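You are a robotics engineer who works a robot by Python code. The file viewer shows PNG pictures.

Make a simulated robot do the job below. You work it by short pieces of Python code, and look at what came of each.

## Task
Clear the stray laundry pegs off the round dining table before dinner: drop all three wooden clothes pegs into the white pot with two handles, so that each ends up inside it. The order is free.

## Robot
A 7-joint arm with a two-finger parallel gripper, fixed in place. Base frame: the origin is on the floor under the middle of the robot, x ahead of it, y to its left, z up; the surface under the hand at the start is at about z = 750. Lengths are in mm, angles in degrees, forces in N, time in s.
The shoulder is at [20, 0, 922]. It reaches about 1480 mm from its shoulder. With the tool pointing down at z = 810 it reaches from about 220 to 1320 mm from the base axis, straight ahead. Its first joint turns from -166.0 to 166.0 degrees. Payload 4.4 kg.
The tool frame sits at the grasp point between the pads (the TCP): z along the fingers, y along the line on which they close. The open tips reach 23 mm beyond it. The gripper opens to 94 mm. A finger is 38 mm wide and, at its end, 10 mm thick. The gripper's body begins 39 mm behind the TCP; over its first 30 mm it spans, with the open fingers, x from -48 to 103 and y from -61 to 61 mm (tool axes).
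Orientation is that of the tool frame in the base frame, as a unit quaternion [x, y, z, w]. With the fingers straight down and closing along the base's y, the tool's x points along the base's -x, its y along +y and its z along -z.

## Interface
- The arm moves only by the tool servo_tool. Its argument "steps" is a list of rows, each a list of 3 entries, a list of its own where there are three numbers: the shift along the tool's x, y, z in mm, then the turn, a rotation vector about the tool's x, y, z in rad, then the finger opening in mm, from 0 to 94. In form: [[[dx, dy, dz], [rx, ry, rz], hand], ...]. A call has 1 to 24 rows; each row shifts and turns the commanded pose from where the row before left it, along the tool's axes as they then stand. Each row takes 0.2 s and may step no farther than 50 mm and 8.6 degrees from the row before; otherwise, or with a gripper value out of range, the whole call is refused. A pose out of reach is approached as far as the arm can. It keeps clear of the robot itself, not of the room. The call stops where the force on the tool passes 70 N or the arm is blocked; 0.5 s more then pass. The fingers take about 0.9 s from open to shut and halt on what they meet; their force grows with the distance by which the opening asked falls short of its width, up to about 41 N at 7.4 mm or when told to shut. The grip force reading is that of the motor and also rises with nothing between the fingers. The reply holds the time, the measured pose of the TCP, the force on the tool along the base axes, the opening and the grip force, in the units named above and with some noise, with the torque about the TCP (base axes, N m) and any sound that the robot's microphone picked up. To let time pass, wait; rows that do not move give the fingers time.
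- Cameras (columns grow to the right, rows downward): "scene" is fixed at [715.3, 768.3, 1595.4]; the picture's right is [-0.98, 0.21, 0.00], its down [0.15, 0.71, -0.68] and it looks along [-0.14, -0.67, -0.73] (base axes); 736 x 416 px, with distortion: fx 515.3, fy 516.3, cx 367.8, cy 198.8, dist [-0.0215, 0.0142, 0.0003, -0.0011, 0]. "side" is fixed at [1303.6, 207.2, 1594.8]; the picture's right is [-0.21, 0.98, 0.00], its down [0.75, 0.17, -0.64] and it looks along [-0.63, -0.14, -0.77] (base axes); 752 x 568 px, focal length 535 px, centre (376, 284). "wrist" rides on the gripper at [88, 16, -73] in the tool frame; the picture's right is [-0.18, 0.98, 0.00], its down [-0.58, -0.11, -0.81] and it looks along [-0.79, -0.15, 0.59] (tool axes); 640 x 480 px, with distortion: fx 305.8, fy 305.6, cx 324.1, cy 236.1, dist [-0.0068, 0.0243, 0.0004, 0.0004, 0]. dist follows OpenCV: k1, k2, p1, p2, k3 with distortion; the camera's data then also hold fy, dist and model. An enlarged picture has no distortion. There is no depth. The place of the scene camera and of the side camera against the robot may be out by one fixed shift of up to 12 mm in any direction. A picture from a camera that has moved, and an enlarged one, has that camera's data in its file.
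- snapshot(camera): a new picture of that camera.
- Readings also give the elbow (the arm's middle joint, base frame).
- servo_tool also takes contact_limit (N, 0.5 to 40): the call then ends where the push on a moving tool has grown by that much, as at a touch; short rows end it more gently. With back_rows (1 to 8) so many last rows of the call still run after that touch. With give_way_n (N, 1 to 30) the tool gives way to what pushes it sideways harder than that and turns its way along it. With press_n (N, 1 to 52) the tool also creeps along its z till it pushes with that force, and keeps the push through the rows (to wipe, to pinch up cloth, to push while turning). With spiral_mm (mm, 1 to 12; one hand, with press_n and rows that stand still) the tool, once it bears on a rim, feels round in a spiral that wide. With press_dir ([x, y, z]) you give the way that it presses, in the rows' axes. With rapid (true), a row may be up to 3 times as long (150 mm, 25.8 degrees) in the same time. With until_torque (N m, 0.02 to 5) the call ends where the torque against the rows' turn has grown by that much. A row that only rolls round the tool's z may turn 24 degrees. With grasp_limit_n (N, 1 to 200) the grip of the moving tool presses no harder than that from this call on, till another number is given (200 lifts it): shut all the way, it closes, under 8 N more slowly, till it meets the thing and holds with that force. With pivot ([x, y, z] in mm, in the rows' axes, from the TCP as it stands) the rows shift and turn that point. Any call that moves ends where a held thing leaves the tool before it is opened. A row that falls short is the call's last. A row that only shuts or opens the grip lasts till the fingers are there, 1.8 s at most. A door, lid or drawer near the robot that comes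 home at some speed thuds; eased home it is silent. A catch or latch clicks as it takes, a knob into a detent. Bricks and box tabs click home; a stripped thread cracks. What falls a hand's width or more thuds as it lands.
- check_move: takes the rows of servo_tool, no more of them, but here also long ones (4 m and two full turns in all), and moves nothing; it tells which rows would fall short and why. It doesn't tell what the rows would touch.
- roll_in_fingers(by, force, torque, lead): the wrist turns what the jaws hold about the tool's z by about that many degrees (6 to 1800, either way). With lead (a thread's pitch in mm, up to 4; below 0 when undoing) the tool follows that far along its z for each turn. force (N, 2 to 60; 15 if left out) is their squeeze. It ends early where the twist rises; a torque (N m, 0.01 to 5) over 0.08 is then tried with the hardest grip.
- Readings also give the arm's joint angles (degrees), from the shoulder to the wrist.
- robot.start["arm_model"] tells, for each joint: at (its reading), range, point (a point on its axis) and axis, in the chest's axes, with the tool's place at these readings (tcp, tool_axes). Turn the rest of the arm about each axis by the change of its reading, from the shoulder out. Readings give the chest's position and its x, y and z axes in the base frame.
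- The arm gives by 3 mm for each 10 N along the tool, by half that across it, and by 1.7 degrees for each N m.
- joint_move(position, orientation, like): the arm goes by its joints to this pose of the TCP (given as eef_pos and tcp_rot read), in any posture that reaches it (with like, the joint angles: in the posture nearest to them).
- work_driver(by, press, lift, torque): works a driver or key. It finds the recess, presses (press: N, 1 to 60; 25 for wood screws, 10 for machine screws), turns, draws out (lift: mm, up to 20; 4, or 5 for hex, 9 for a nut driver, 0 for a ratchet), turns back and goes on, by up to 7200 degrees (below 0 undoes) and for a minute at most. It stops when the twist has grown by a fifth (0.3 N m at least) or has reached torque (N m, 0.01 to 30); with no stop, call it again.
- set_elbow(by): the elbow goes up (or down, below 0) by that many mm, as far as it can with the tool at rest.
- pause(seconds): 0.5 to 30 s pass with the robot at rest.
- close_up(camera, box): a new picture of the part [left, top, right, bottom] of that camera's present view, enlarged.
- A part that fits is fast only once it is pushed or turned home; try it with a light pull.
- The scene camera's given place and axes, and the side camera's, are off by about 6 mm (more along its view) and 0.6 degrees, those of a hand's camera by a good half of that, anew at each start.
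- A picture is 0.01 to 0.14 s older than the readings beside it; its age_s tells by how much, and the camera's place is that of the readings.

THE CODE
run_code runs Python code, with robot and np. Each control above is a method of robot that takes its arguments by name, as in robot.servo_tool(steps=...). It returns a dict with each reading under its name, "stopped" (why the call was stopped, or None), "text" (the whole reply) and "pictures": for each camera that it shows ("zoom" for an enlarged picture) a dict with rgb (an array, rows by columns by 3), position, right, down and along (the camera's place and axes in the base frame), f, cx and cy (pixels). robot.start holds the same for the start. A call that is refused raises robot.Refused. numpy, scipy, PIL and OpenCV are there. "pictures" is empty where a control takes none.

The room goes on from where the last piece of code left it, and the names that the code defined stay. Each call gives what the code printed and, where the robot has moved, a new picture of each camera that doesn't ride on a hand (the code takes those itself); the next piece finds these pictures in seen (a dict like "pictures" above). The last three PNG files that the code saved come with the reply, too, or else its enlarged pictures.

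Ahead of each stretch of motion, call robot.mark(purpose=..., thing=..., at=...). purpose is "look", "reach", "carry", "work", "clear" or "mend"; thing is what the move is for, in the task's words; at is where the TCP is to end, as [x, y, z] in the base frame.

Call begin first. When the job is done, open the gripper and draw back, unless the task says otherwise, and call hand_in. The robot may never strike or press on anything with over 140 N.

Request:
begin()

```text
The code runs in /workdir/runs/start0.
t: 0.0
eef_pos: [592.5, -257.7, 1079.9]
tcp_rot: [0.0, 1.0, 0.0, 0.0]
force: [0.5, -0.5, 0.0]
moment: [0.0, -0.02, 0.01]
opening: 94.2
grasp_force: 0.1
joint angles: [24.2, -5.0, 17.4, 113.1, 0.0, 54.5, -24.2]
elbow: [101.5, -38.2, 1578.2]
chest position: [0.2, 0.2, 923.1]
chest axes: [[1.0, -0.0002, 0.0], [0.0002, 1.0, 0.0], [0.0, 0.0, 1.0]]
at 0 s; pictures: scene, side
```

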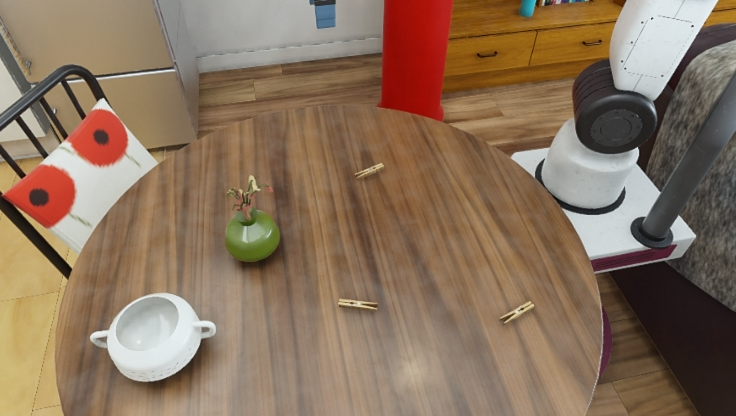

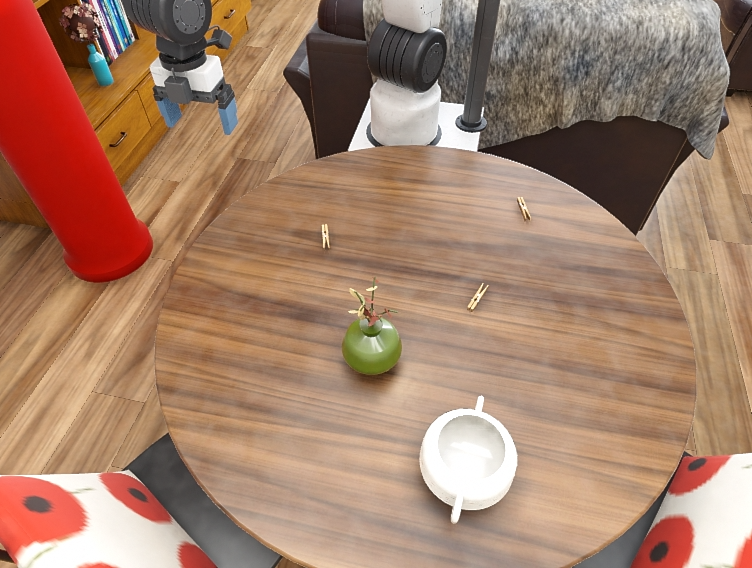

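```python
from PIL import Image
import cv2
print(robot.start.keys())
print(robot.start['arm_model'])
for k,p in robot.start['pictures'].items():
    print(k,{a:b for a,b in p.items() if a!='rgb'})
Z={}
def zoom(cam,c,h=30,name=None):
    r=robot.close_up(camera=cam,box=[c[0]-h,c[1]-h,c[0]+h,c[1]+h])
    p=r['pictures']['zoom']; Z[name]=p
    return p
for n,cs,cd in [('A',(370,171),(325,236)),('B',(358,304),(478,297)),('C',(517,312),(524,208))]:
    a=zoom('scene',cs,32,n+'scene'); b=zoom('side',cd,32,n+'side')
    print(a['rgb'].shape,b['rgb'].shape,{x:y for x,y in a.items() if x!='rgb'})
    h=max(a['rgb'].shape[0],b['rgb'].shape[0])
    im=np.zeros((h,a['rgb'].shape[1]+b['rgb'].shape[1],3),np.uint8)
    im[:a['rgb'].shape[0],:a['rgb'].shape[1]]=a['rgb']; im[:b['rgb'].shape[0],a['rgb'].shape[1]:]=b['rgb']
    Image.fromarray(im).save(n+'.png')
```

```text
dict_keys(['stopped', 'text', 't', 'eef_pos', 'tcp_rot', 'force', 'moment', 'opening', 'grasp_force', 'joint angles', 'elbow', 'chest position', 'chest axes', 'pictures', 'arm_model'])
{'at': [24.19, -4.95, 17.35, 113.09, 0.0, 54.51, -24.18], 'range': [[-164.0, 164.0], [-84.0, 118.0], [-26.0, 95.0], [2.0, 147.0], [-164.0, 164.0], [-115.0, 115.0], [-172.0, 172.0]], 'point': [[20.0, 0.0, -221.9], [20.0, 0.0, 0.0], [-6.6, 12.0, 336.7], [103.2, -37.4, 656.3], [277.4, -115.7, 580.2], [592.5, -257.2, 333.9], [592.5, -257.2, 263.9]], 'axis': [[0.0, 0.0, -1.0], [0.4098, 0.9122, 0.0], [0.4098, 0.9122, 0.0], [0.4098, 0.9122, 0.0], [0.7426, -0.3337, -0.5806], [0.4098, 0.9122, 0.0], [-0.0001, 0.0, -1.0]], 'slides': [False, False, False, False, False, False, False], 'tcp': [592.5, -257.2, 156.9], 'tool_axes': [[-1.0, 0.0001, 0.0001], [0.0001, 1.0, 0.0], [-0.0001, 0.0, -1.0]]}
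scene {'position': array([ 715.3,  768.3, 1595.4]), 'right': array([-0.9777,  0.21  ,  0.    ]), 'down': array([ 0.1534,  0.7141, -0.6831]), 'along': array([-0.1434, -0.6679, -0.7303]), 'f': 515.3, 'cx': 367.8, 'cy': 198.8, 'fy': 516.3, 'dist': array([-0.0215,  0.0142,  0.0003, -0.0011,  0.    ]), 'model': 'radial', 'age_s': 0.1}
wrist {'position': array([ 505. , -241.2, 1151.3]), 'right': array([ 1.850e-01,  9.827e-01, -5.000e-04]), 'down': array([ 0.5812, -0.109 ,  0.8063]), 'along': array([ 0.7924, -0.1495, -0.5914]), 'f': 305.8, 'cx': 324.1, 'cy': 236.1, 'fy': 305.6, 'dist': array([-0.0068,  0.0243,  0.0004,  0.0004,  0.    ]), 'model': 'radial', 'age_s': 0.105}
side {'position': array([1303.6,  207.2, 1594.8]), 'right': array([-0.2149,  0.9766,  0.    ]), 'down': array([ 0.7498,  0.165 , -0.6407]), 'along': array([-0.6258, -0.1377, -0.7678]), 'f': 534.9, 'cx': 376.0, 'cy': 284.0, 'age_s': 0.086}
(416, 736, 3) (568, 752, 3) {'position': array([ 715.3,  768.3, 1595.4]), 'right': array([-0.9777,  0.21  ,  0.    ]), 'down': array([ 0.1534,  0.7141, -0.6831]), 'along': array([-0.1434, -0.6679, -0.7303]), 'f': 3356.2, 'cx': 353.5, 'cy': 388.8, 'age_s': 0.1}
(416, 736, 3) (568, 752, 3) {'position': array([ 715.3,  768.3, 1595.4]), 'right': array([-0.9777,  0.21  ,  0.    ]), 'down': array([ 0.1534,  0.7141, -0.6831]), 'along': array([-0.1434, -0.6679, -0.7303]), 'f': 3347.3, 'cx': 431.4, 'cy': -474.7, 'age_s': 0.1}
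(416, 736, 3) (568, 752, 3) {'position': array([ 715.3,  768.3, 1595.4]), 'right': array([-0.9777,  0.21  ,  0.    ]), 'down': array([ 0.1534,  0.7141, -0.6831]), 'along': array([-0.1434, -0.6679, -0.7303]), 'f': 3334.0, 'cx': -601.1, 'cy': -525.6, 'age_s': 0.1}
at 0 s; pictures: A.png, B.png, C.png
```

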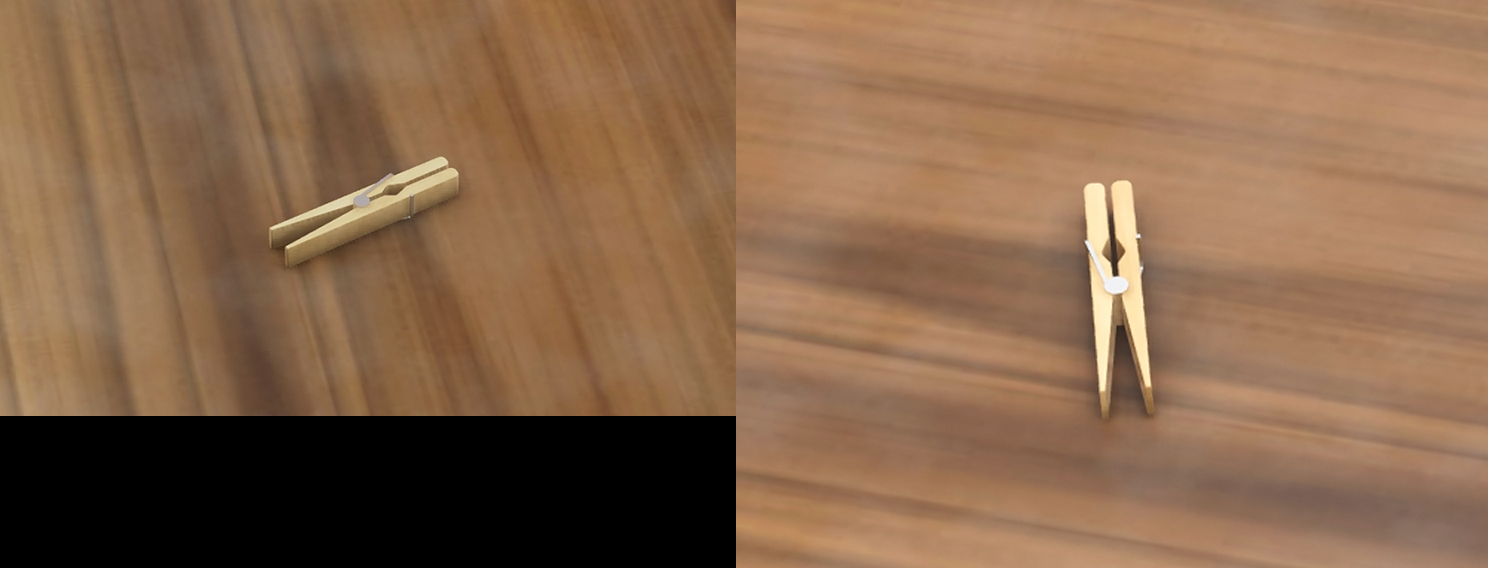

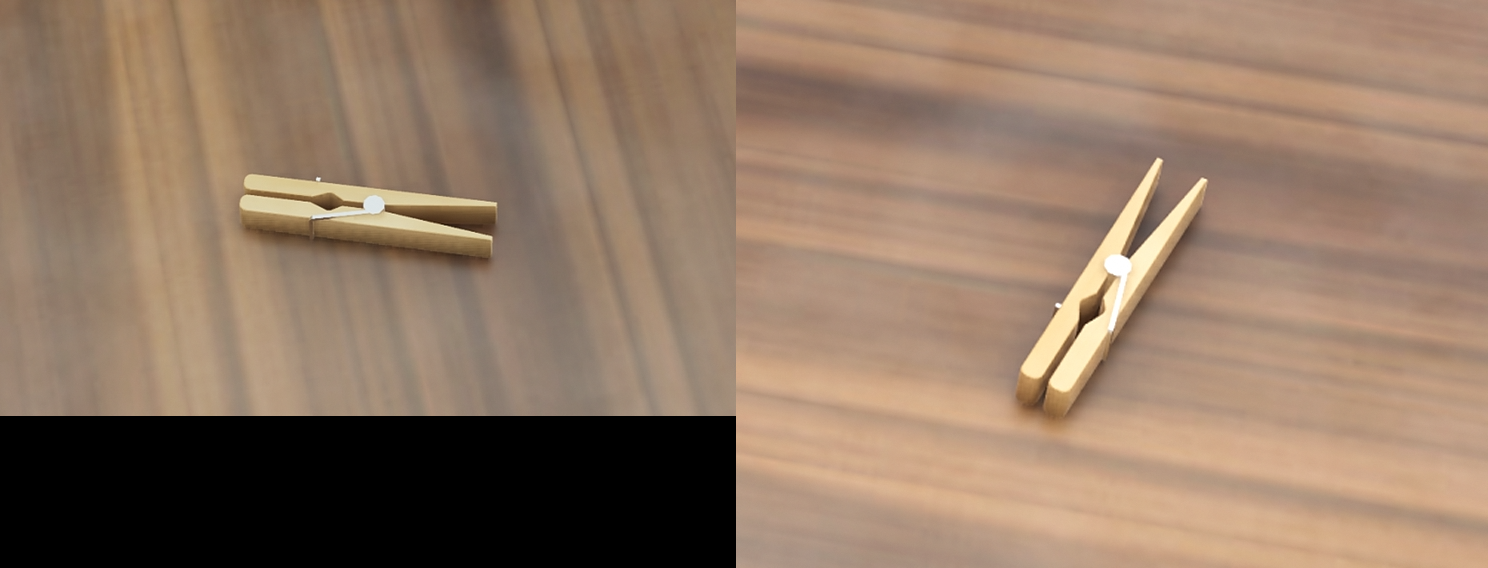

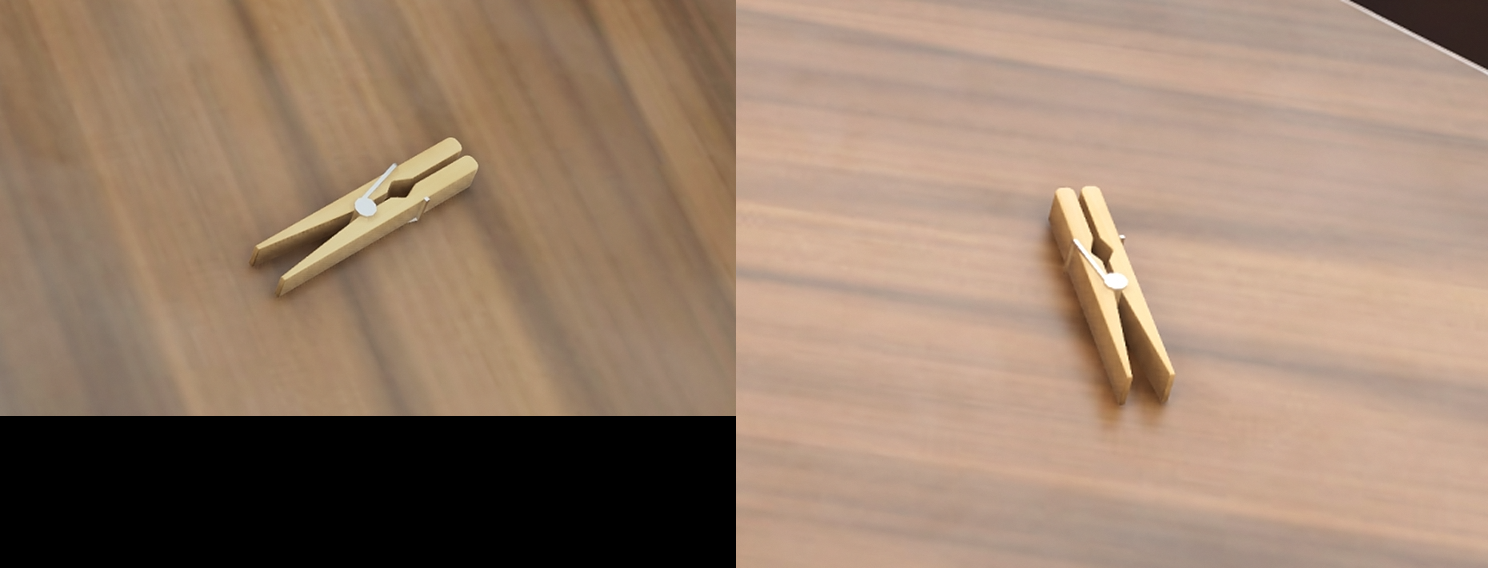

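```python
def ray(p,u,v):
    if 'dist' in p and p['dist'] is not None:
        K=np.array([[p['f'],0,p['cx']],[0,p.get('fy',p['f']),p['cy']],[0,0,1]])
        x,y=cv2.undistortPoints(np.array([[[u,v]]],float),K,np.array(p['dist']))[0,0]
    else:
        x=(u-p['cx'])/p['f']; y=(v-p['cy'])/p['f']
    d=np.array(p['along'])+x*np.array(p['right'])+y*np.array(p['down'])
    return np.array(p['position'],float),d/np.linalg.norm(d)
def onz(p,u,v,z):
    o,d=ray(p,u,v); return o+d*(z-o[2])/d[2]
def tri(*rays):
    A=np.zeros((3,3));b=np.zeros(3)
    for o,d in rays:
        M=np.eye(3)-np.outer(d,d);A+=M;b+=M@o
    x=np.linalg.solve(A,b)
    return x,[round(float(np.linalg.norm(np.cross(x-o,d))),1) for o,d in rays]
def proj(p,X):
    d=np.array(X,float)-p['position']
    c=np.array([d@p['right'],d@p['down'],d@p['along']])
    K=np.array([[p['f'],0,p['cx']],[0,p.get('fy',p['f']),p['cy']],[0,0,1]])
    return cv2.projectPoints(c[None],np.zeros(3),np.zeros(3),K,np.array(p.get('dist',np.zeros(5)),float))[0].ravel()
np.set_printoptions(precision=1,suppress=True)
F={'A':dict(spring=((361.5,201),(1116,285)),j1=((444,159),(1094,184)),j2=((455,170),(1122,182)),t1=((271,230),(1102,391)),t2=((287,248),(1149,386))),
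'B':dict(spring=((374,204),(1117.5,265)),j1=((245,181),(1029,376)),j2=((241,202),(1058,390)),t1=((496,204),(1160,159)),t2=((492,238),(1204,179))),
'C':dict(spring=((365.5,206),(1116,281)),j1=((457,142),(1064,188)),j2=((474,160),(1090,187)),t1=((257,247),(1129,376)),t2=((285,278),(1171,375)))}
for n in F:
    for k,(a,b) in F[n].items():
        b=(b[0]-736,b[1])
        print(n,k,tri(ray(Z[n+'scene'],*a),ray(Z[n+'side'],*b)),onz(Z[n+'scene'],*a,760),onz(Z[n+'side'],*b,760))
def pair(a,b,fn):
    h=max(a['rgb'].shape[0],b['rgb'].shape[0])
    im=np.zeros((h,a['rgb'].shape[1]+b['rgb'].shape[1],3),np.uint8)
    im[:a['rgb'].shape[0],:a['rgb'].shape[1]]=a['rgb']; im[:b['rgb'].shape[0],a['rgb'].shape[1]:]=b['rgb']
    Image.fromarray(im).save(fn)
pair(zoom('scene',(153,337),55,'Pscene'),zoom('side',(468,460),70,'Pside'),'P.png')
pair(zoom('scene',(252,220),55,'Vscene'),zoom('side',(372,326),60,'Vside'),'V.png')
w=robot.snapshot(camera='wrist')['pictures']['wrist']; W0=w
Image.fromarray(w['rgb']).save('w.png')
```

```text
A spring (array([530.7, -73.1, 775.3]), [2.6, 2.6]) [529.  -85.5 760. ] [513.2 -80.4 760. ]
A j1 (array([497.3, -88.4, 774.8]), [2.4, 2.4]) [ 495.  -100.8  760. ] [479.8 -95.7 760. ]
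A j2 (array([494.8, -82. , 774.6]), [2.3, 2.3]) [492.4 -94.3 760. ] [477.6 -89.  760. ]
A t1 (array([564.5, -67. , 773.9]), [2.8, 2.8]) [563.7 -77.7 760. ] [548.9 -73.8 760. ]
A t2 (array([560.9, -56.4, 774.4]), [2.7, 2.7]) [560.  -67.5 760. ] [544.8 -63.1 760. ]
B spring (array([622. , 265.7, 773.1]), [4.4, 4.4]) [623.4 261.8 760. ] [606.7 263.9 760. ]
B j1 (array([656.3, 250. , 772.2]), [4.4, 4.4]) [658.4 246.5 760. ] [642.4 247.8 760. ]
B j2 (array([658.7, 256.5, 772. ]), [4.4, 4.4]) [660.7 253.2 760. ] [645.  254.4 760. ]
B t1 (array([588. , 272.2, 771.7]), [4.3, 4.3]) [589.2 269.2 760. ] [573.4 270.5 760. ]
B t2 (array([591.5, 282.5, 771.4]), [4.4, 4.4]) [592.8 279.8 760. ] [577.2 280.8 760. ]
C spring (array([343.8, 343. , 771.3]), [4.1, 4.1]) [342.1 340.9 760. ] [325.5 342.7 760. ]
C j1 (array([309.3, 328.4, 770.3]), [4.2, 4.2]) [307.8 326.8 760. ] [291.5 327.8 760. ]
C j2 (array([307.1, 335. , 770.2]), [4.1, 4.1]) [305.5 333.4 760. ] [289.6 334.5 760. ]
C t1 (array([378. , 348. , 770.3]), [4.4, 4.4]) [377.3 346.8 760. ] [361.2 347.5 760. ]
C t2 (array([373.8, 358.4, 769.2]), [4.2, 4.2]) [373.4 357.6 760. ] [358.5 357.9 760. ]
at 0 s; pictures: P.png, V.png, w.png
```

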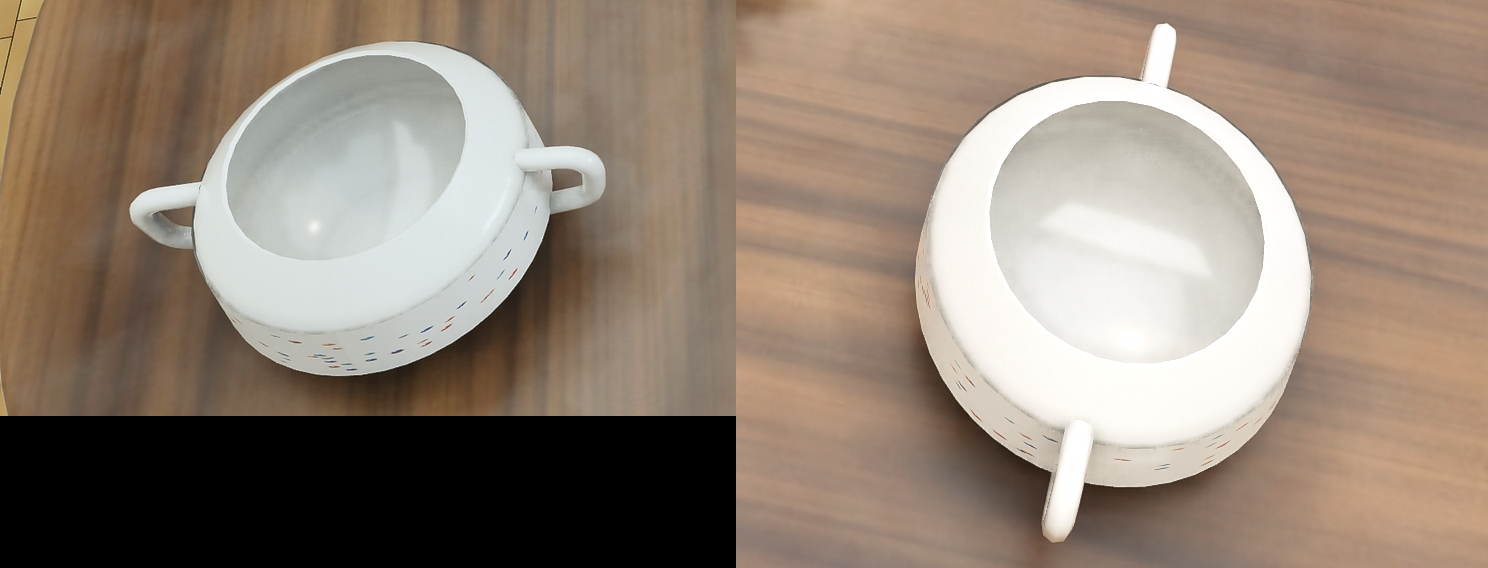

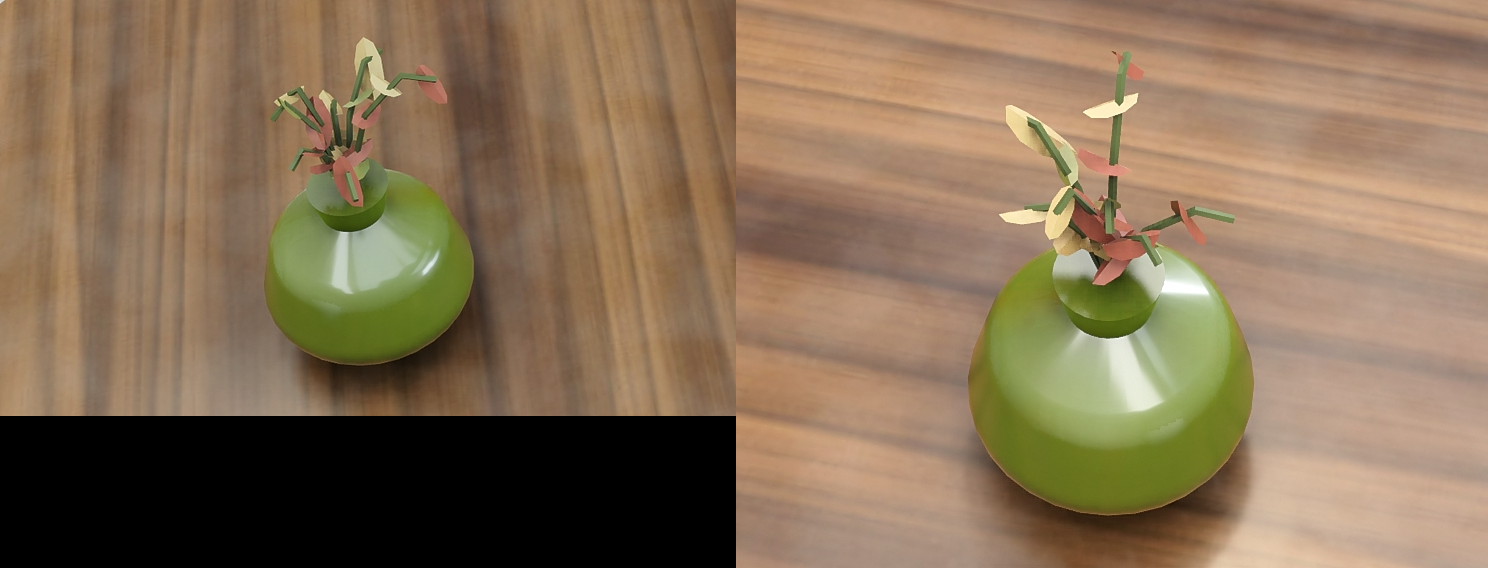

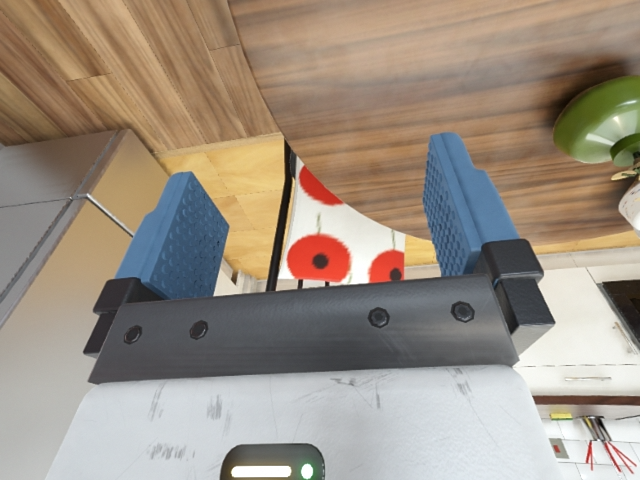

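```python
from scipy.optimize import least_squares
rs=[(226,190),(232,152),(255,113),(290,82),(335,61),(385,55),(430,68),(457,95),(466,130),(456,170),(428,210),(385,241),(340,257),(295,260),(258,248),(234,222)]
rd=[(990,210),(998,170),(1027,130),(1070,106),(1115,100),(1170,110),(1220,142),(1252,187),(1265,240),(1255,292),(1222,337),(1180,358),(1135,362),(1075,346),(1025,307),(997,258)]
for z in [830,850,860,870,880,890]:
    out=[]
    for p,pts in [(Z['Pscene'],rs),(Z['Pside'],[(a-736,b) for a,b in rd])]:
        P=np.array([onz(p,*q,z)[:2] for q in pts])
        s=least_squares(lambda x:np.linalg.norm(P-x[:2],axis=1)-x[2],[*P.mean(0),50]);out+=[s.x,round(s.fun.std(),2)]
    print(z,out)
print('handle',tri(ray(Z['Pscene'],596,160),ray(Z['Pside'],1164-736,30)),tri(ray(Z['Pscene'],137,203),ray(Z['Pside'],1057-736,525)))
print('vase neck',tri(ray(Z['Vscene'],347,187),ray(Z['Vside'],1108-736,275)))
print('leaf',tri(ray(Z['Vscene'],365,40),ray(Z['Vside'],1008-736,106)),tri(ray(Z['Vscene'],436,79),ray(Z['Vside'],1126-736,54)))
pair(zoom('scene',(323,25),25,'Gscene'),zoom('side',(195,100),55,'Gside'),'G.png')
```

```text
830 [array([983.2, 266.8,  50.9]), np.float64(0.28), array([955.3, 276.3,  50.2]), np.float64(0.23)]
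850 [array([976.2, 279.9,  49.5]), np.float64(0.27), array([964.4, 274.5,  48.9]), np.float64(0.22)]
860 [array([972.7, 286.4,  48.9]), np.float64(0.27), array([969. , 273.6,  48.2]), np.float64(0.22)]
870 [array([969.2, 293. ,  48.2]), np.float64(0.27), array([973.5, 272.7,  47.6]), np.float64(0.22)]
880 [array([965.7, 299.5,  47.5]), np.float64(0.26), array([978.1, 271.8,  46.9]), np.float64(0.21)]
890 [array([962.2, 306.1,  46.9]), np.float64(0.26), array([982.6, 270.9,  46.3]), np.float64(0.21)]
handle (array([873.9, 285.9, 824.9]), [4.7, 4.7]) (array([1068. ,  267.6,  828.2]), [4.7, 4.7])
vase neck (array([802. ,  90.6, 868.5]), [4.0, 4.0])
leaf (array([781.5,  51.1, 928. ]), [3.3, 3.3]) (array([749.7,  85.1, 927.6]), [3.2, 3.2])
at 0 s; pictures: G.png
```

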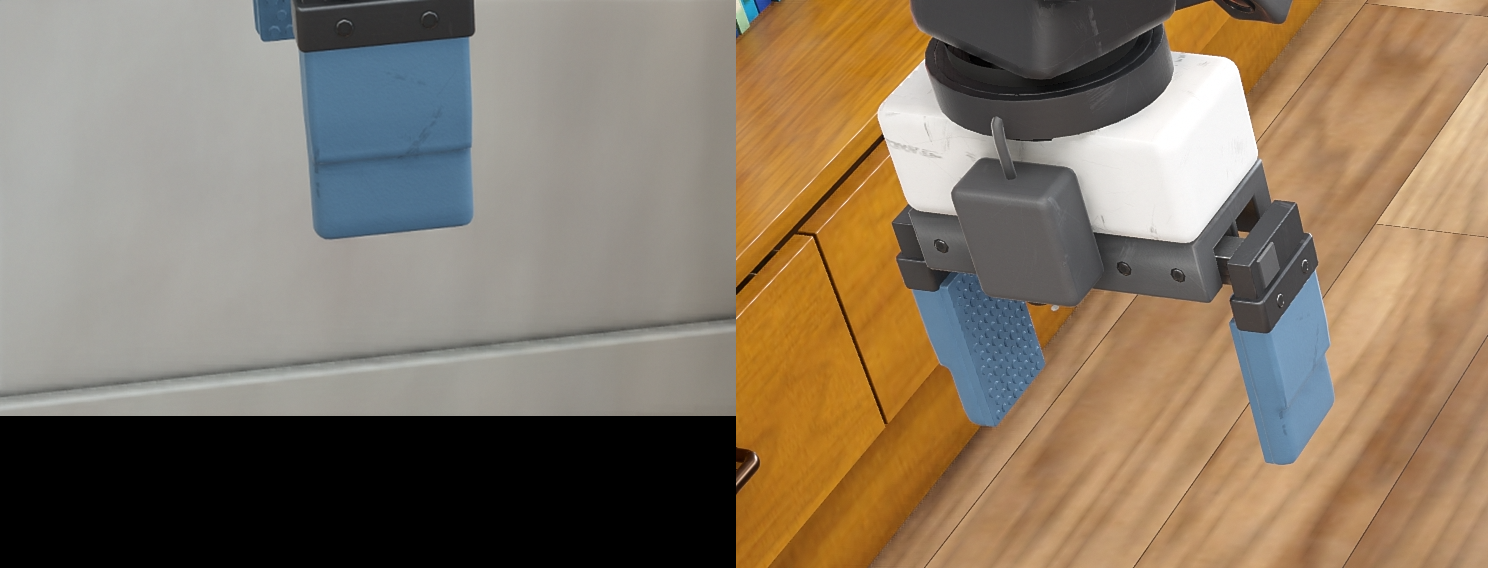

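```python
tcp=np.array([592.5,-257.5,1079.9])
ims=[]
for k in ['Gscene','Gside']:
    p=dict(Z[k]); im=p['rgb'].copy()
    for sy in (1,-1):
        pts=[proj(p,tcp+[dx,sy*dy,-23]) for dx,dy in [(19,47),(19,57),(-19,57),(-19,47)]]
        print(k,sy,pts)
        cv2.polylines(im,[np.array(pts).round().astype(np.int32)],True,(255,0,0),1)
    p['rgb']=im; ims.append(p)
pair(*ims,'G.png')
im=W0['rgb'].copy()
for sy in (1,-1):
    pts=[proj(W0,tcp+[dx,sy*dy,-23]) for dx,dy in [(19,47),(19,57),(-19,57),(-19,47)]]
    cv2.polylines(im,[np.array(pts).round().astype(np.int32)],True,(255,0,0),1)
Image.fromarray(im).resize((1280,960)).save('w.png')
```

```text
Gscene 1 [array([321.3, 253.9]), array([327.1, 273.9]), array([478.6, 257.6]), array([471.8, 237.7])]
Gscene -1 [array([269.7,  77.2]), array([264.6,  59.5]), array([406.2,  45.3]), array([412.2,  62.7])]
Gside 1 [array([518.4, 490.7]), array([547.1, 494.6]), array([591.1, 428.7]), array([563.1, 424.9])]
Gside -1 [array([253. , 454.5]), array([225.2, 450.7]), array([276.6, 386.9]), array([303.7, 390.5])]
at 0 s; pictures: G.png, w.png
```

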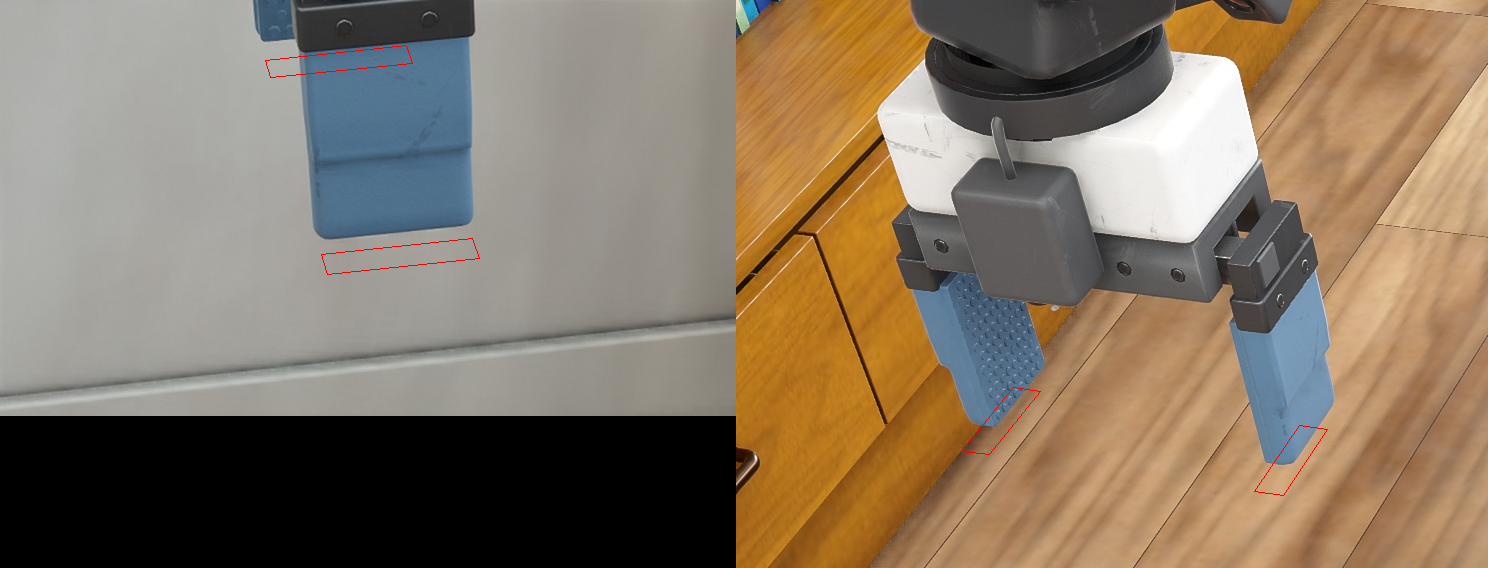

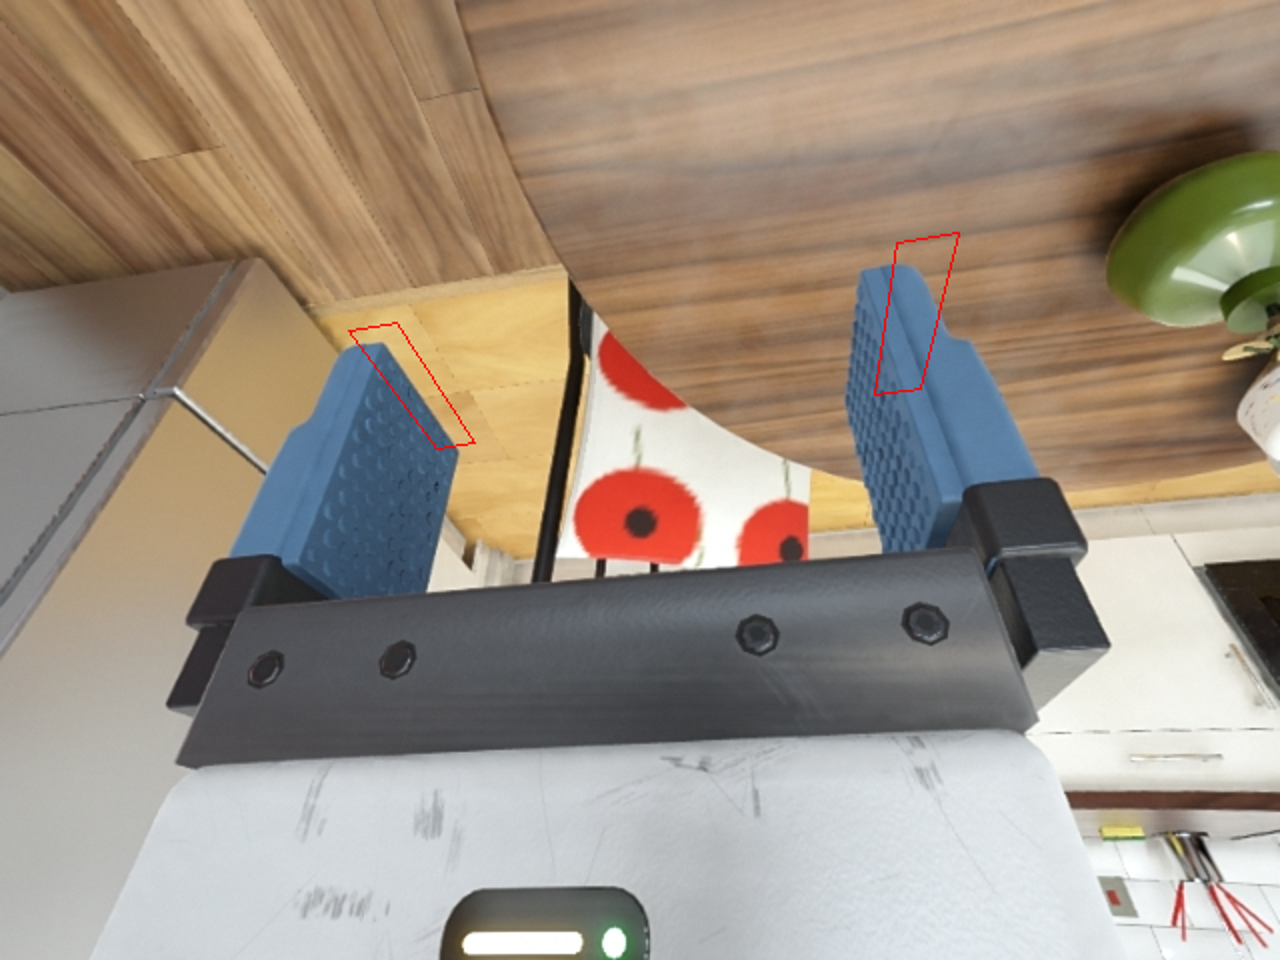

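```python
from scipy.spatial.transform import Rotation as Rot
from scipy.interpolate import BSpline
state=dict(robot.start)
def Rz(yaw): return Rot.from_euler('z',yaw,degrees=True)*Rot.from_quat([0,1,0,0])
def curve(ctrl,n=600):
    ctrl=np.array(ctrl,float); k=min(3,len(ctrl)-1)
    t=np.r_[[0]*k,np.linspace(0,1,len(ctrl)-k+1),[1]*k]
    return BSpline(t,ctrl,k)(np.linspace(0,1,n))
def plan(ctrl,yaw,hand,vmax=45,turn=(0,0.85),hand0=None,hspan=(0.1,0.7),n=None,ramp=2.5):
    p0=np.array(state['eef_pos'],float); R0=Rot.from_quat(state['tcp_rot'])
    C=curve([p0]+list(ctrl)); s=np.r_[0,np.cumsum(np.linalg.norm(np.diff(C,axis=0),axis=1))]; L=s[-1]
    rv=(R0.inv()*Rz(yaw)).as_rotvec()
    N=n or 2
    while True:
        i=np.arange(N)+0.5; w=np.minimum(1,np.minimum(i,N-i)/ramp); f=np.cumsum(w)/w.sum()
        g=np.clip((f-turn[0])/(turn[1]-turn[0]),0,1); g=g*g*(3-2*g)
        if n or (L*w.max()/w.sum()<=vmax and np.degrees(np.linalg.norm(rv))*np.diff(np.r_[0,g]).max()<8): break
        N+=1
    P=np.array([np.interp(f*L,s,C[:,j]) for j in range(3)]).T
    rows=[];p=p0;R=R0
    for q,gi,fi in zip(P,g,f):
        Rn=R0*Rot.from_rotvec(rv*gi)
        h=hand if hand0 is None else hand0+(hand-hand0)*np.clip((fi-hspan[0])/(hspan[1]-hspan[0]),0,1)
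        rows.append([R.inv().apply(q-p).tolist(),(R.inv()*Rn).as_rotvec().tolist(),float(h)]);p=q;R=Rn
    return rows,P
def run(rows,**kw):
    global state
    r=robot.servo_tool(steps=rows,**kw); state=r; print(r['text']); return r
tgt=[530,-73,830]
rows,P=plan([[560,-160,1010],[530,-73,920],tgt],19.4,44,hand0=94)
print(len(rows),robot.check_move(steps=rows)['text'])
robot.mark(purpose='reach',thing='first wooden clothes peg',at=tgt)
r=run(rows)
W1=robot.snapshot(camera='wrist')['pictures']['wrist']; S1=dict(state)
Image.fromarray(W1['rgb']).resize((1280,960),Image.LANCZOS).save('w.png')
```

```text
10 every row is in reach
t: 2.4
eef_pos: [530.2, -71.6, 829.9]
tcp_rot: [-0.168, 0.986, 0.0, 0.0]
force: [-0.1, 0.5, 0.8]
moment: [0.02, -0.02, 0.02]
opening: 43.7
grasp_force: 0.0
joint angles: [8.0, -3.4, 31.1, 124.5, 0.0, 27.8, -27.4]
elbow: [201.0, -25.8, 1535.3]
joints allow a turn about the tool's z of: [200.0, -140.0]
chest position: [0.2, 0.2, 923.1]
chest axes: [[1.0, 0.0, 0.0], [0.0, 1.0, 0.0], [0.0, 0.0, 1.0]]
at 2 s; pictures: scene, side, w.png
```

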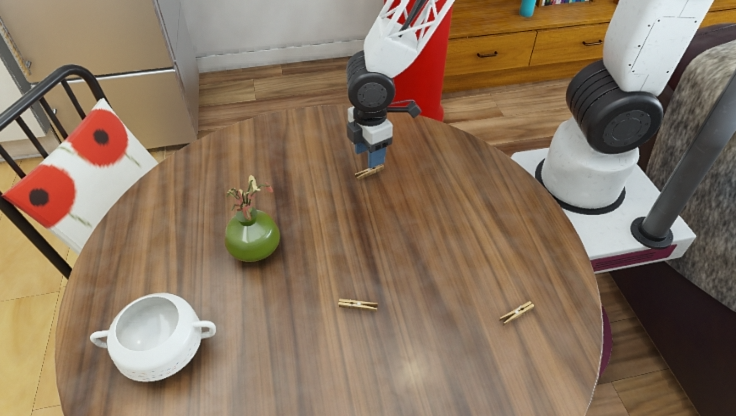

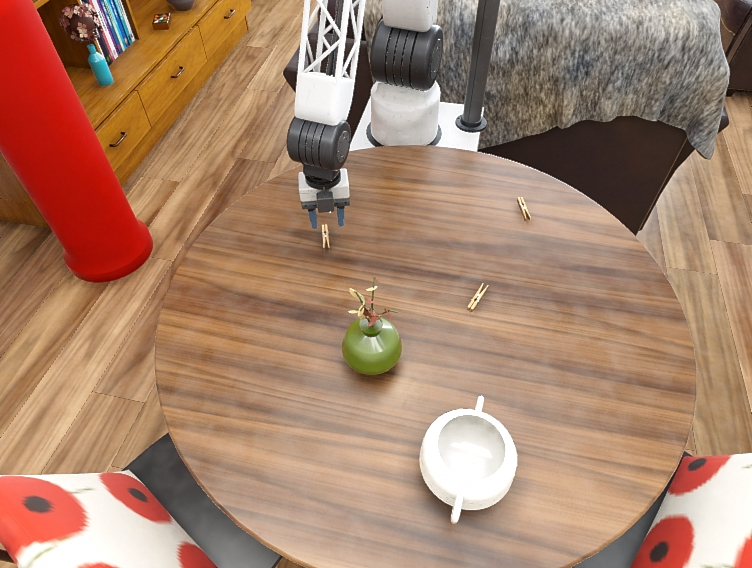

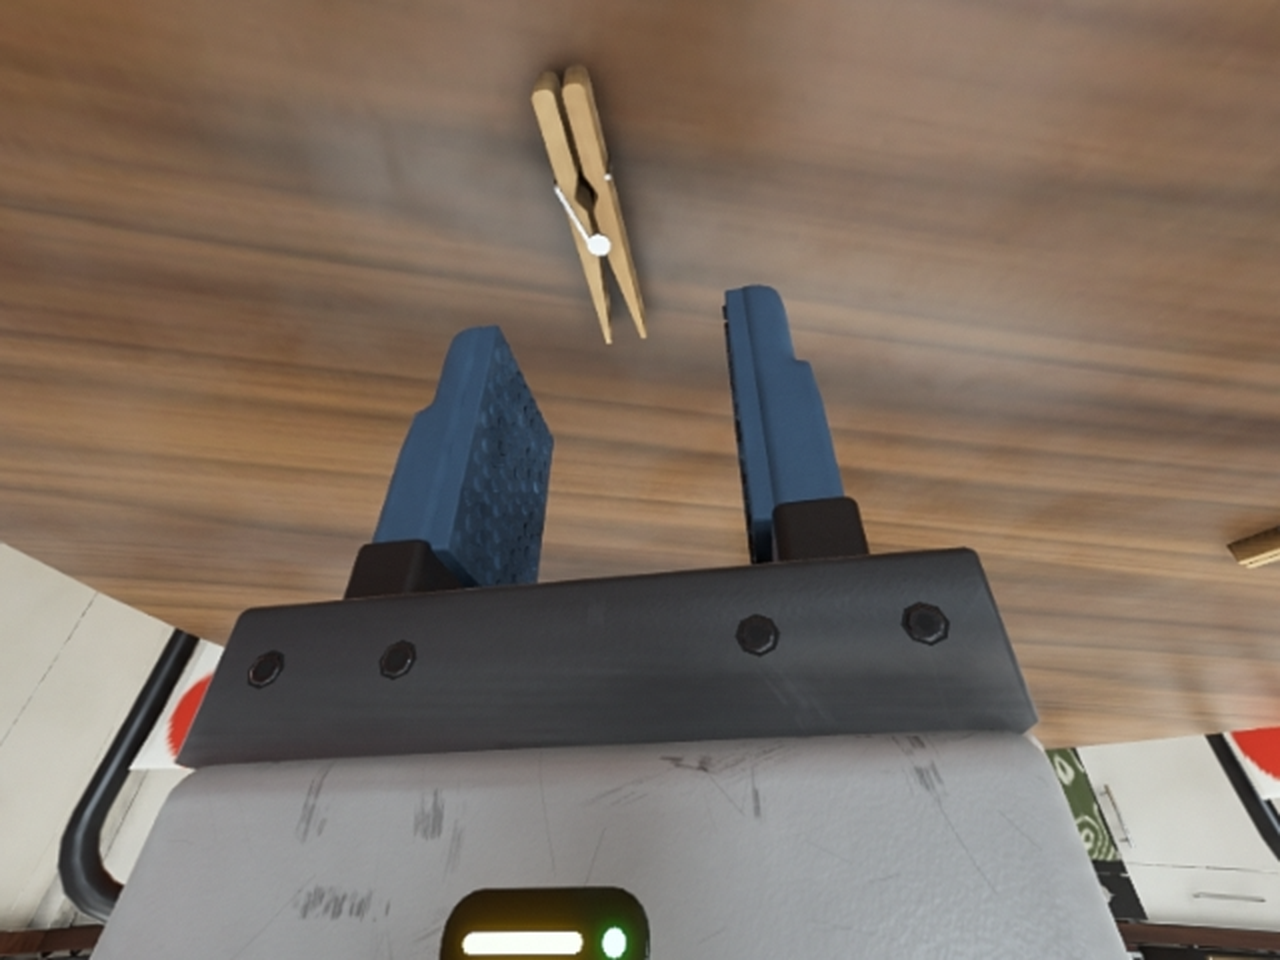

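```python
def tool(S,q): return np.array(S['eef_pos'])+Rot.from_quat(S['tcp_rot']).apply(q)
def overlay(p,S,off=np.zeros(3)):
    p=dict(p); im=p['rgb'].copy(); h=S['opening']/2
    for sy in (1,-1):
        pts=[proj(p,off+tool(S,[dx,sy*dy,23])) for dx,dy in [(-19,h),(-19,h+10),(19,h+10),(19,h)]]
        print(sy,pts)
        cv2.polylines(im,[np.array(pts).round().astype(np.int32)],True,(255,0,0),1)
    p['rgb']=im; return p
a=zoom('scene',(371,160),26,'G1scene');b=zoom('side',(326,226),32,'G1side')
pair(overlay(a,S1),overlay(b,S1),'G.png')
for z in (755,760,765):
    print(z,[onz(W1,u/2-.25,v/2-.25,z) for u,v in [(599,244),(541,90),(574,84),(609,343),(644,337)]])
```

```text
1 [array([341.3, 270.4]), array([360.3, 291.7]), array([476.2, 242.5]), array([456.9, 221.6])]
-1 [array([260.9, 179.7]), array([243. , 159.5]), array([356.6, 113.3]), array([374.9, 133.1])]
1 [array([470.9, 337.1]), array([513.3, 333.5]), array([500.8, 223. ]), array([459.2, 226.4])]
-1 [array([285., 353.]), array([242.2, 356.6]), array([235.4, 245.1]), array([277.2, 241.6])]
755 [array([538.7, -84.2, 755. ]), array([ 503.1, -100. ,  755. ]), array([500.9, -92.9, 755. ]), array([573. , -78.1, 755. ]), array([569. , -67.6, 755. ])]
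760 [array([535.4, -84.3, 760. ]), array([501.1, -99.5, 760. ]), array([498.9, -92.7, 760. ]), array([568.6, -78.4, 760. ]), array([564.6, -68.2, 760. ])]
765 [array([532.1, -84.3, 765. ]), array([499., -99., 765.]), array([496.9, -92.4, 765. ]), array([564.1, -78.7, 765. ]), array([560.3, -68.9, 765. ])]
at 2 s; pictures: G.png
```

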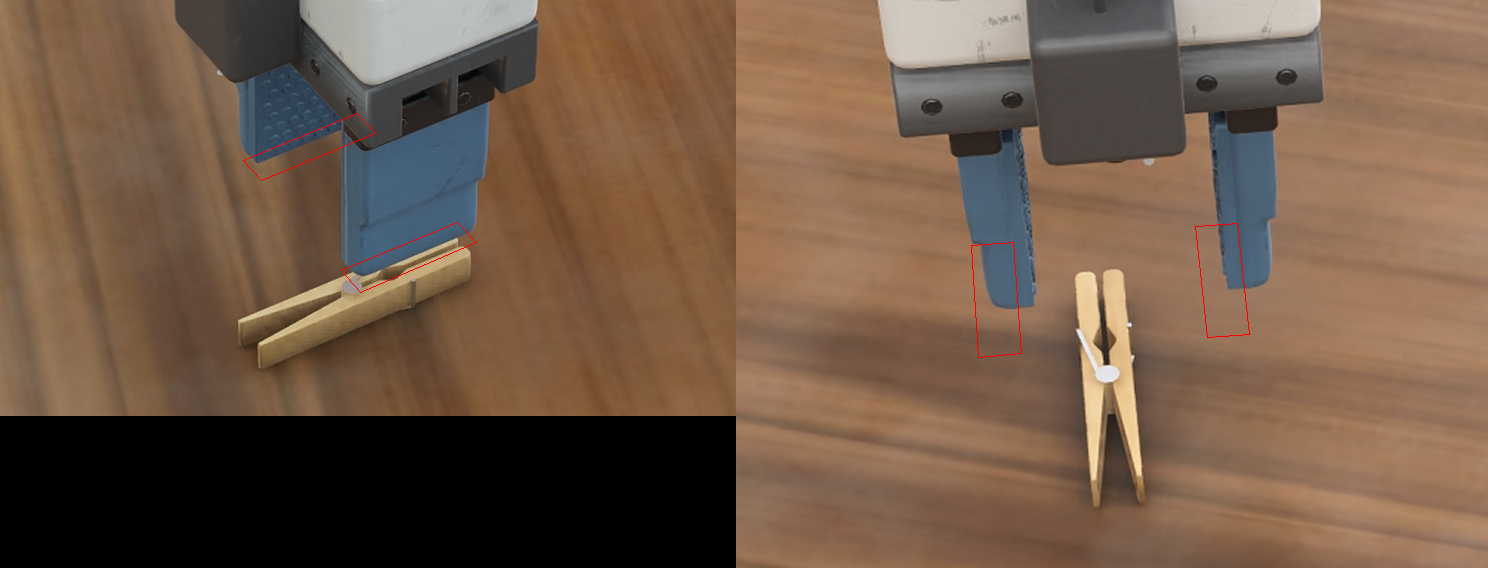

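```python
S0=dict(robot.start)
obs=[] # cam, picture, state, point (name or xyz), uv, sigma_mm
def known(cam,p,S,q,uv,s=0.8): obs.append((cam,p,S,tool(S,q),uv,s))
h=S1['opening']/2
for q,uv in [((-19,h+10,23),(358,279)),((19,h+10,23),(475,230)),((-19,h,23),(341,262)),((-19,-h,23),(260,166)),((-19,-h-10,23),(241,147))]: known('scene',Z['G1scene'],S1,q,uv)
for q,uv in [((-19,h,23),(1226,292)),((-19,h+10,23),(1270,288)),((-19,-h,23),(1036,308)),((-19,-h-10,23),(992,312))]: known('side',Z['G1side'],S1,q,(uv[0]-736,uv[1]))
for q,uv in [((19,h,23),(724,288)),((19,-h,23),(499,322)),((-19,-h,23),(556,437))]: known('wrist',W1,S1,q,(uv[0]/2,uv[1]/2))
for q,uv in [((19,47,23),(861,267)),((-19,47,23),(845,403)),((19,-47,23),(383,341)),((-19,-47,23),(460,449))]: known('wrist',W0,S0,q,(uv[0]/2,uv[1]/2))
for q,uv in [((-19,57,23),(318,241)),((19,57,23),(473,225))]: known('scene',Z['Gscene'],S0,q,uv,1.5)
for q,uv in [((-19,47,23),(1265,463)),((-19,57,23),(1293,467)),((19,57,23),(1336,403)),((-19,-47,23),(995,429)),((19,-47,23),(1046,364))]: known('side',Z['Gside'],S0,q,(uv[0]-736,uv[1]),1.5)
for n in F:
    for k,(a,b) in F[n].items():
        obs.append(('scene',Z[n+'scene'],None,n+k,a,0.5));obs.append(('side',Z[n+'side'],None,n+k,(b[0]-736,b[1]),0.5))
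for k,(u,v) in zip(['spring','j1','j2','t1','t2'],[(599,244),(541,90),(574,84),(609,343),(644,337)]): obs.append(('wrist',W1,S1,'A'+k,(u/2,v/2),0.5))
for k,P_,a,b,s in [('h1','P',(596,160),(1164,30),2),('h2','P',(137,203),(1057,525),2),('neck','V',(347,187),(1108,275),1),('leaf','V',(365,40),(1008,106),1)]:
    obs.append(('scene',Z[P_+'scene'],None,k,a,s));obs.append(('side',Z[P_+'side'],None,k,(b[0]-736,b[1]),s))
cams=['scene','side','wrist']
def corr(p,cam,x):
    i=cams.index(cam); c=x[6*i:6*i+6]
    M=np.array([p['right'],p['down'],p['along']]).T
    q=dict(p); q['position']=p['position']+M@c[:3]+(x[18:21] if i<2 else 0)
    M2=M@Rot.from_rotvec(np.radians(c[3:])).as_matrix()
    q['right'],q['down'],q['along']=M2.T; return q
def solve():
    names=sorted({o[3] for o in obs if isinstance(o[3],str)})
    X0=[tri(*[ray(o[1],*o[4]) for o in obs if isinstance(o[3],str) and o[3]==n])[0] for n in names]
    sig=np.array([4,4,7,.4,.4,.4]*2+[2.5,2.5,4,.25,.25,.25]+[6,6,6])
    def res(x):
        out=list(x[:21]/sig)
        for cam,p,S,pt,uv,s in obs:
            X=x[21+3*names.index(pt):][:3] if isinstance(pt,str) else pt
            o,d=ray(corr(p,cam,x),*uv); out+=list(np.cross(X-o,d)/s)
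        return np.array(out)
    s=least_squares(res,np.r_[np.zeros(21),np.ravel(X0)])
    cov=np.linalg.inv(s.jac.T@s.jac); sd=np.sqrt(np.diag(cov))
    print(s.x[:21],s.fun.std())
    PT={n:s.x[21+3*i:][:3] for i,n in enumerate(names)}
    for i,n in enumerate(names): print(n,PT[n],sd[21+3*i:][:3])
    return s.x,PT
X,PT=solve()
def potfit():
    def res(c):
        out=[]
        for p,pts in [(corr(Z['Pscene'],'scene',X),rs),(corr(Z['Pside'],'side',X),[(a-736,b) for a,b in rd])]:
            out+=[np.linalg.norm(onz(p,*q,c[2])[:2]-c[:2])-c[3] for q in pts]
        return out
    s=least_squares(res,[970,275,845,48]);print('pot',s.x,np.std(s.fun));return s.x
pot=potfit()
print('peg bottom', tri(ray(corr(Z['Ascene'],'scene',X),288,266),ray(corr(Z['Aside'],'side',X),1151-736,414)))
```

```text
[ 1.  -1.  10.  -0.1  0.1  0.1  0.7  2.3 -3.5 -0.3 -0.1  0.3  4.2 -2.1
 -4.4  0.   0.2 -0.   1.4 -3.3 -5.1] 0.34058529200302956
Aj1 [496.1 -95.5 760.3] [0.5 0.5 0.7]
Aj2 [493.8 -88.8 760.4] [0.5 0.5 0.7]
Aspring [529.9 -80.1 761.1] [0.4 0.4 0.6]
At1 [563.9 -74.  759.9] [0.5 0.4 0.6]
At2 [560.1 -63.6 759.9] [0.5 0.4 0.6]
Bj1 [657.5 244.7 759.3] [1.2 1.  1.6]
Bj2 [659.8 251.2 759.2] [1.2 1.  1.7]
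Bspring [623.2 260.6 760.5] [1.2 0.9 1.6]
Bt1 [589.4 267.3 759.3] [1.2 0.9 1.6]
Bt2 [592.9 277.6 759. ] [1.3 0.9 1.6]
Cj1 [312.1 324.6 759.3] [1.7 1.1 1.7]
Cj2 [309.9 331.2 759.2] [1.7 1.2 1.7]
Cspring [346.5 339.1 760.3] [1.7 1.1 1.7]
Ct1 [380.5 344.  759.1] [1.6 1.1 1.7]
Ct2 [376.4 354.4 758. ] [1.7 1.1 1.7]
h1 [875.4 280.1 811.7] [2.1 2.2 3.7]
h2 [1070.6  260.7  813.9] [2.2 2.5 4. ]
leaf [780.9  44.5 914.6] [1.2 1.5 1.8]
neck [802.   83.9 854.6] [1.2 1.5 2. ]
pot [972.9 271.9 841.4  49.1] 0.5173821559320009
peg bottom (array([559.9, -63.8, 750.4]), [0.3, 0.3])
at 2 s; pictures: none, as the robot has not moved
```

```python
tgt=[528.5,-80.5,775]
rows,P=plan([[528.5,-80.5,802],tgt],19.4,44,vmax=18,ramp=2)
robot.mark(purpose='reach',thing='first wooden clothes peg',at=tgt)
r=run(rows+[[[0,0,0],[0,0,0],0]],grasp_limit_n=18)
w=robot.snapshot(camera='wrist')['pictures']['wrist']
Image.fromarray(w['rgb']).resize((1280,960),Image.LANCZOS).save('w.png')
pair(zoom('scene',(371,168),26,'t'),zoom('side',(326,232),32,'t2'),'G.png')
```

```text
t: 6.0
eef_pos: [528.6, -80.2, 774.7]
tcp_rot: [-0.168, 0.986, 0.001, 0.0]
force: [0.2, -0.5, -0.7]
moment: [-0.01, -0.02, -0.04]
opening: 11.4
grasp_force: 16.3
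joint angles: [9.0, 0.3, 34.4, 123.1, 0.1, 22.3, -28.3]
elbow: [250.2, -35.2, 1512.0]
joints allow a turn about the tool's z of: [200.0, -140.0]
chest position: [0.2, 0.2, 923.1]
chest axes: [[1.0, 0.0, 0.0], [0.0, 1.0, 0.0], [0.0, 0.0, 1.0]]
at 6 s; pictures: scene, side, w.png, G.png
```

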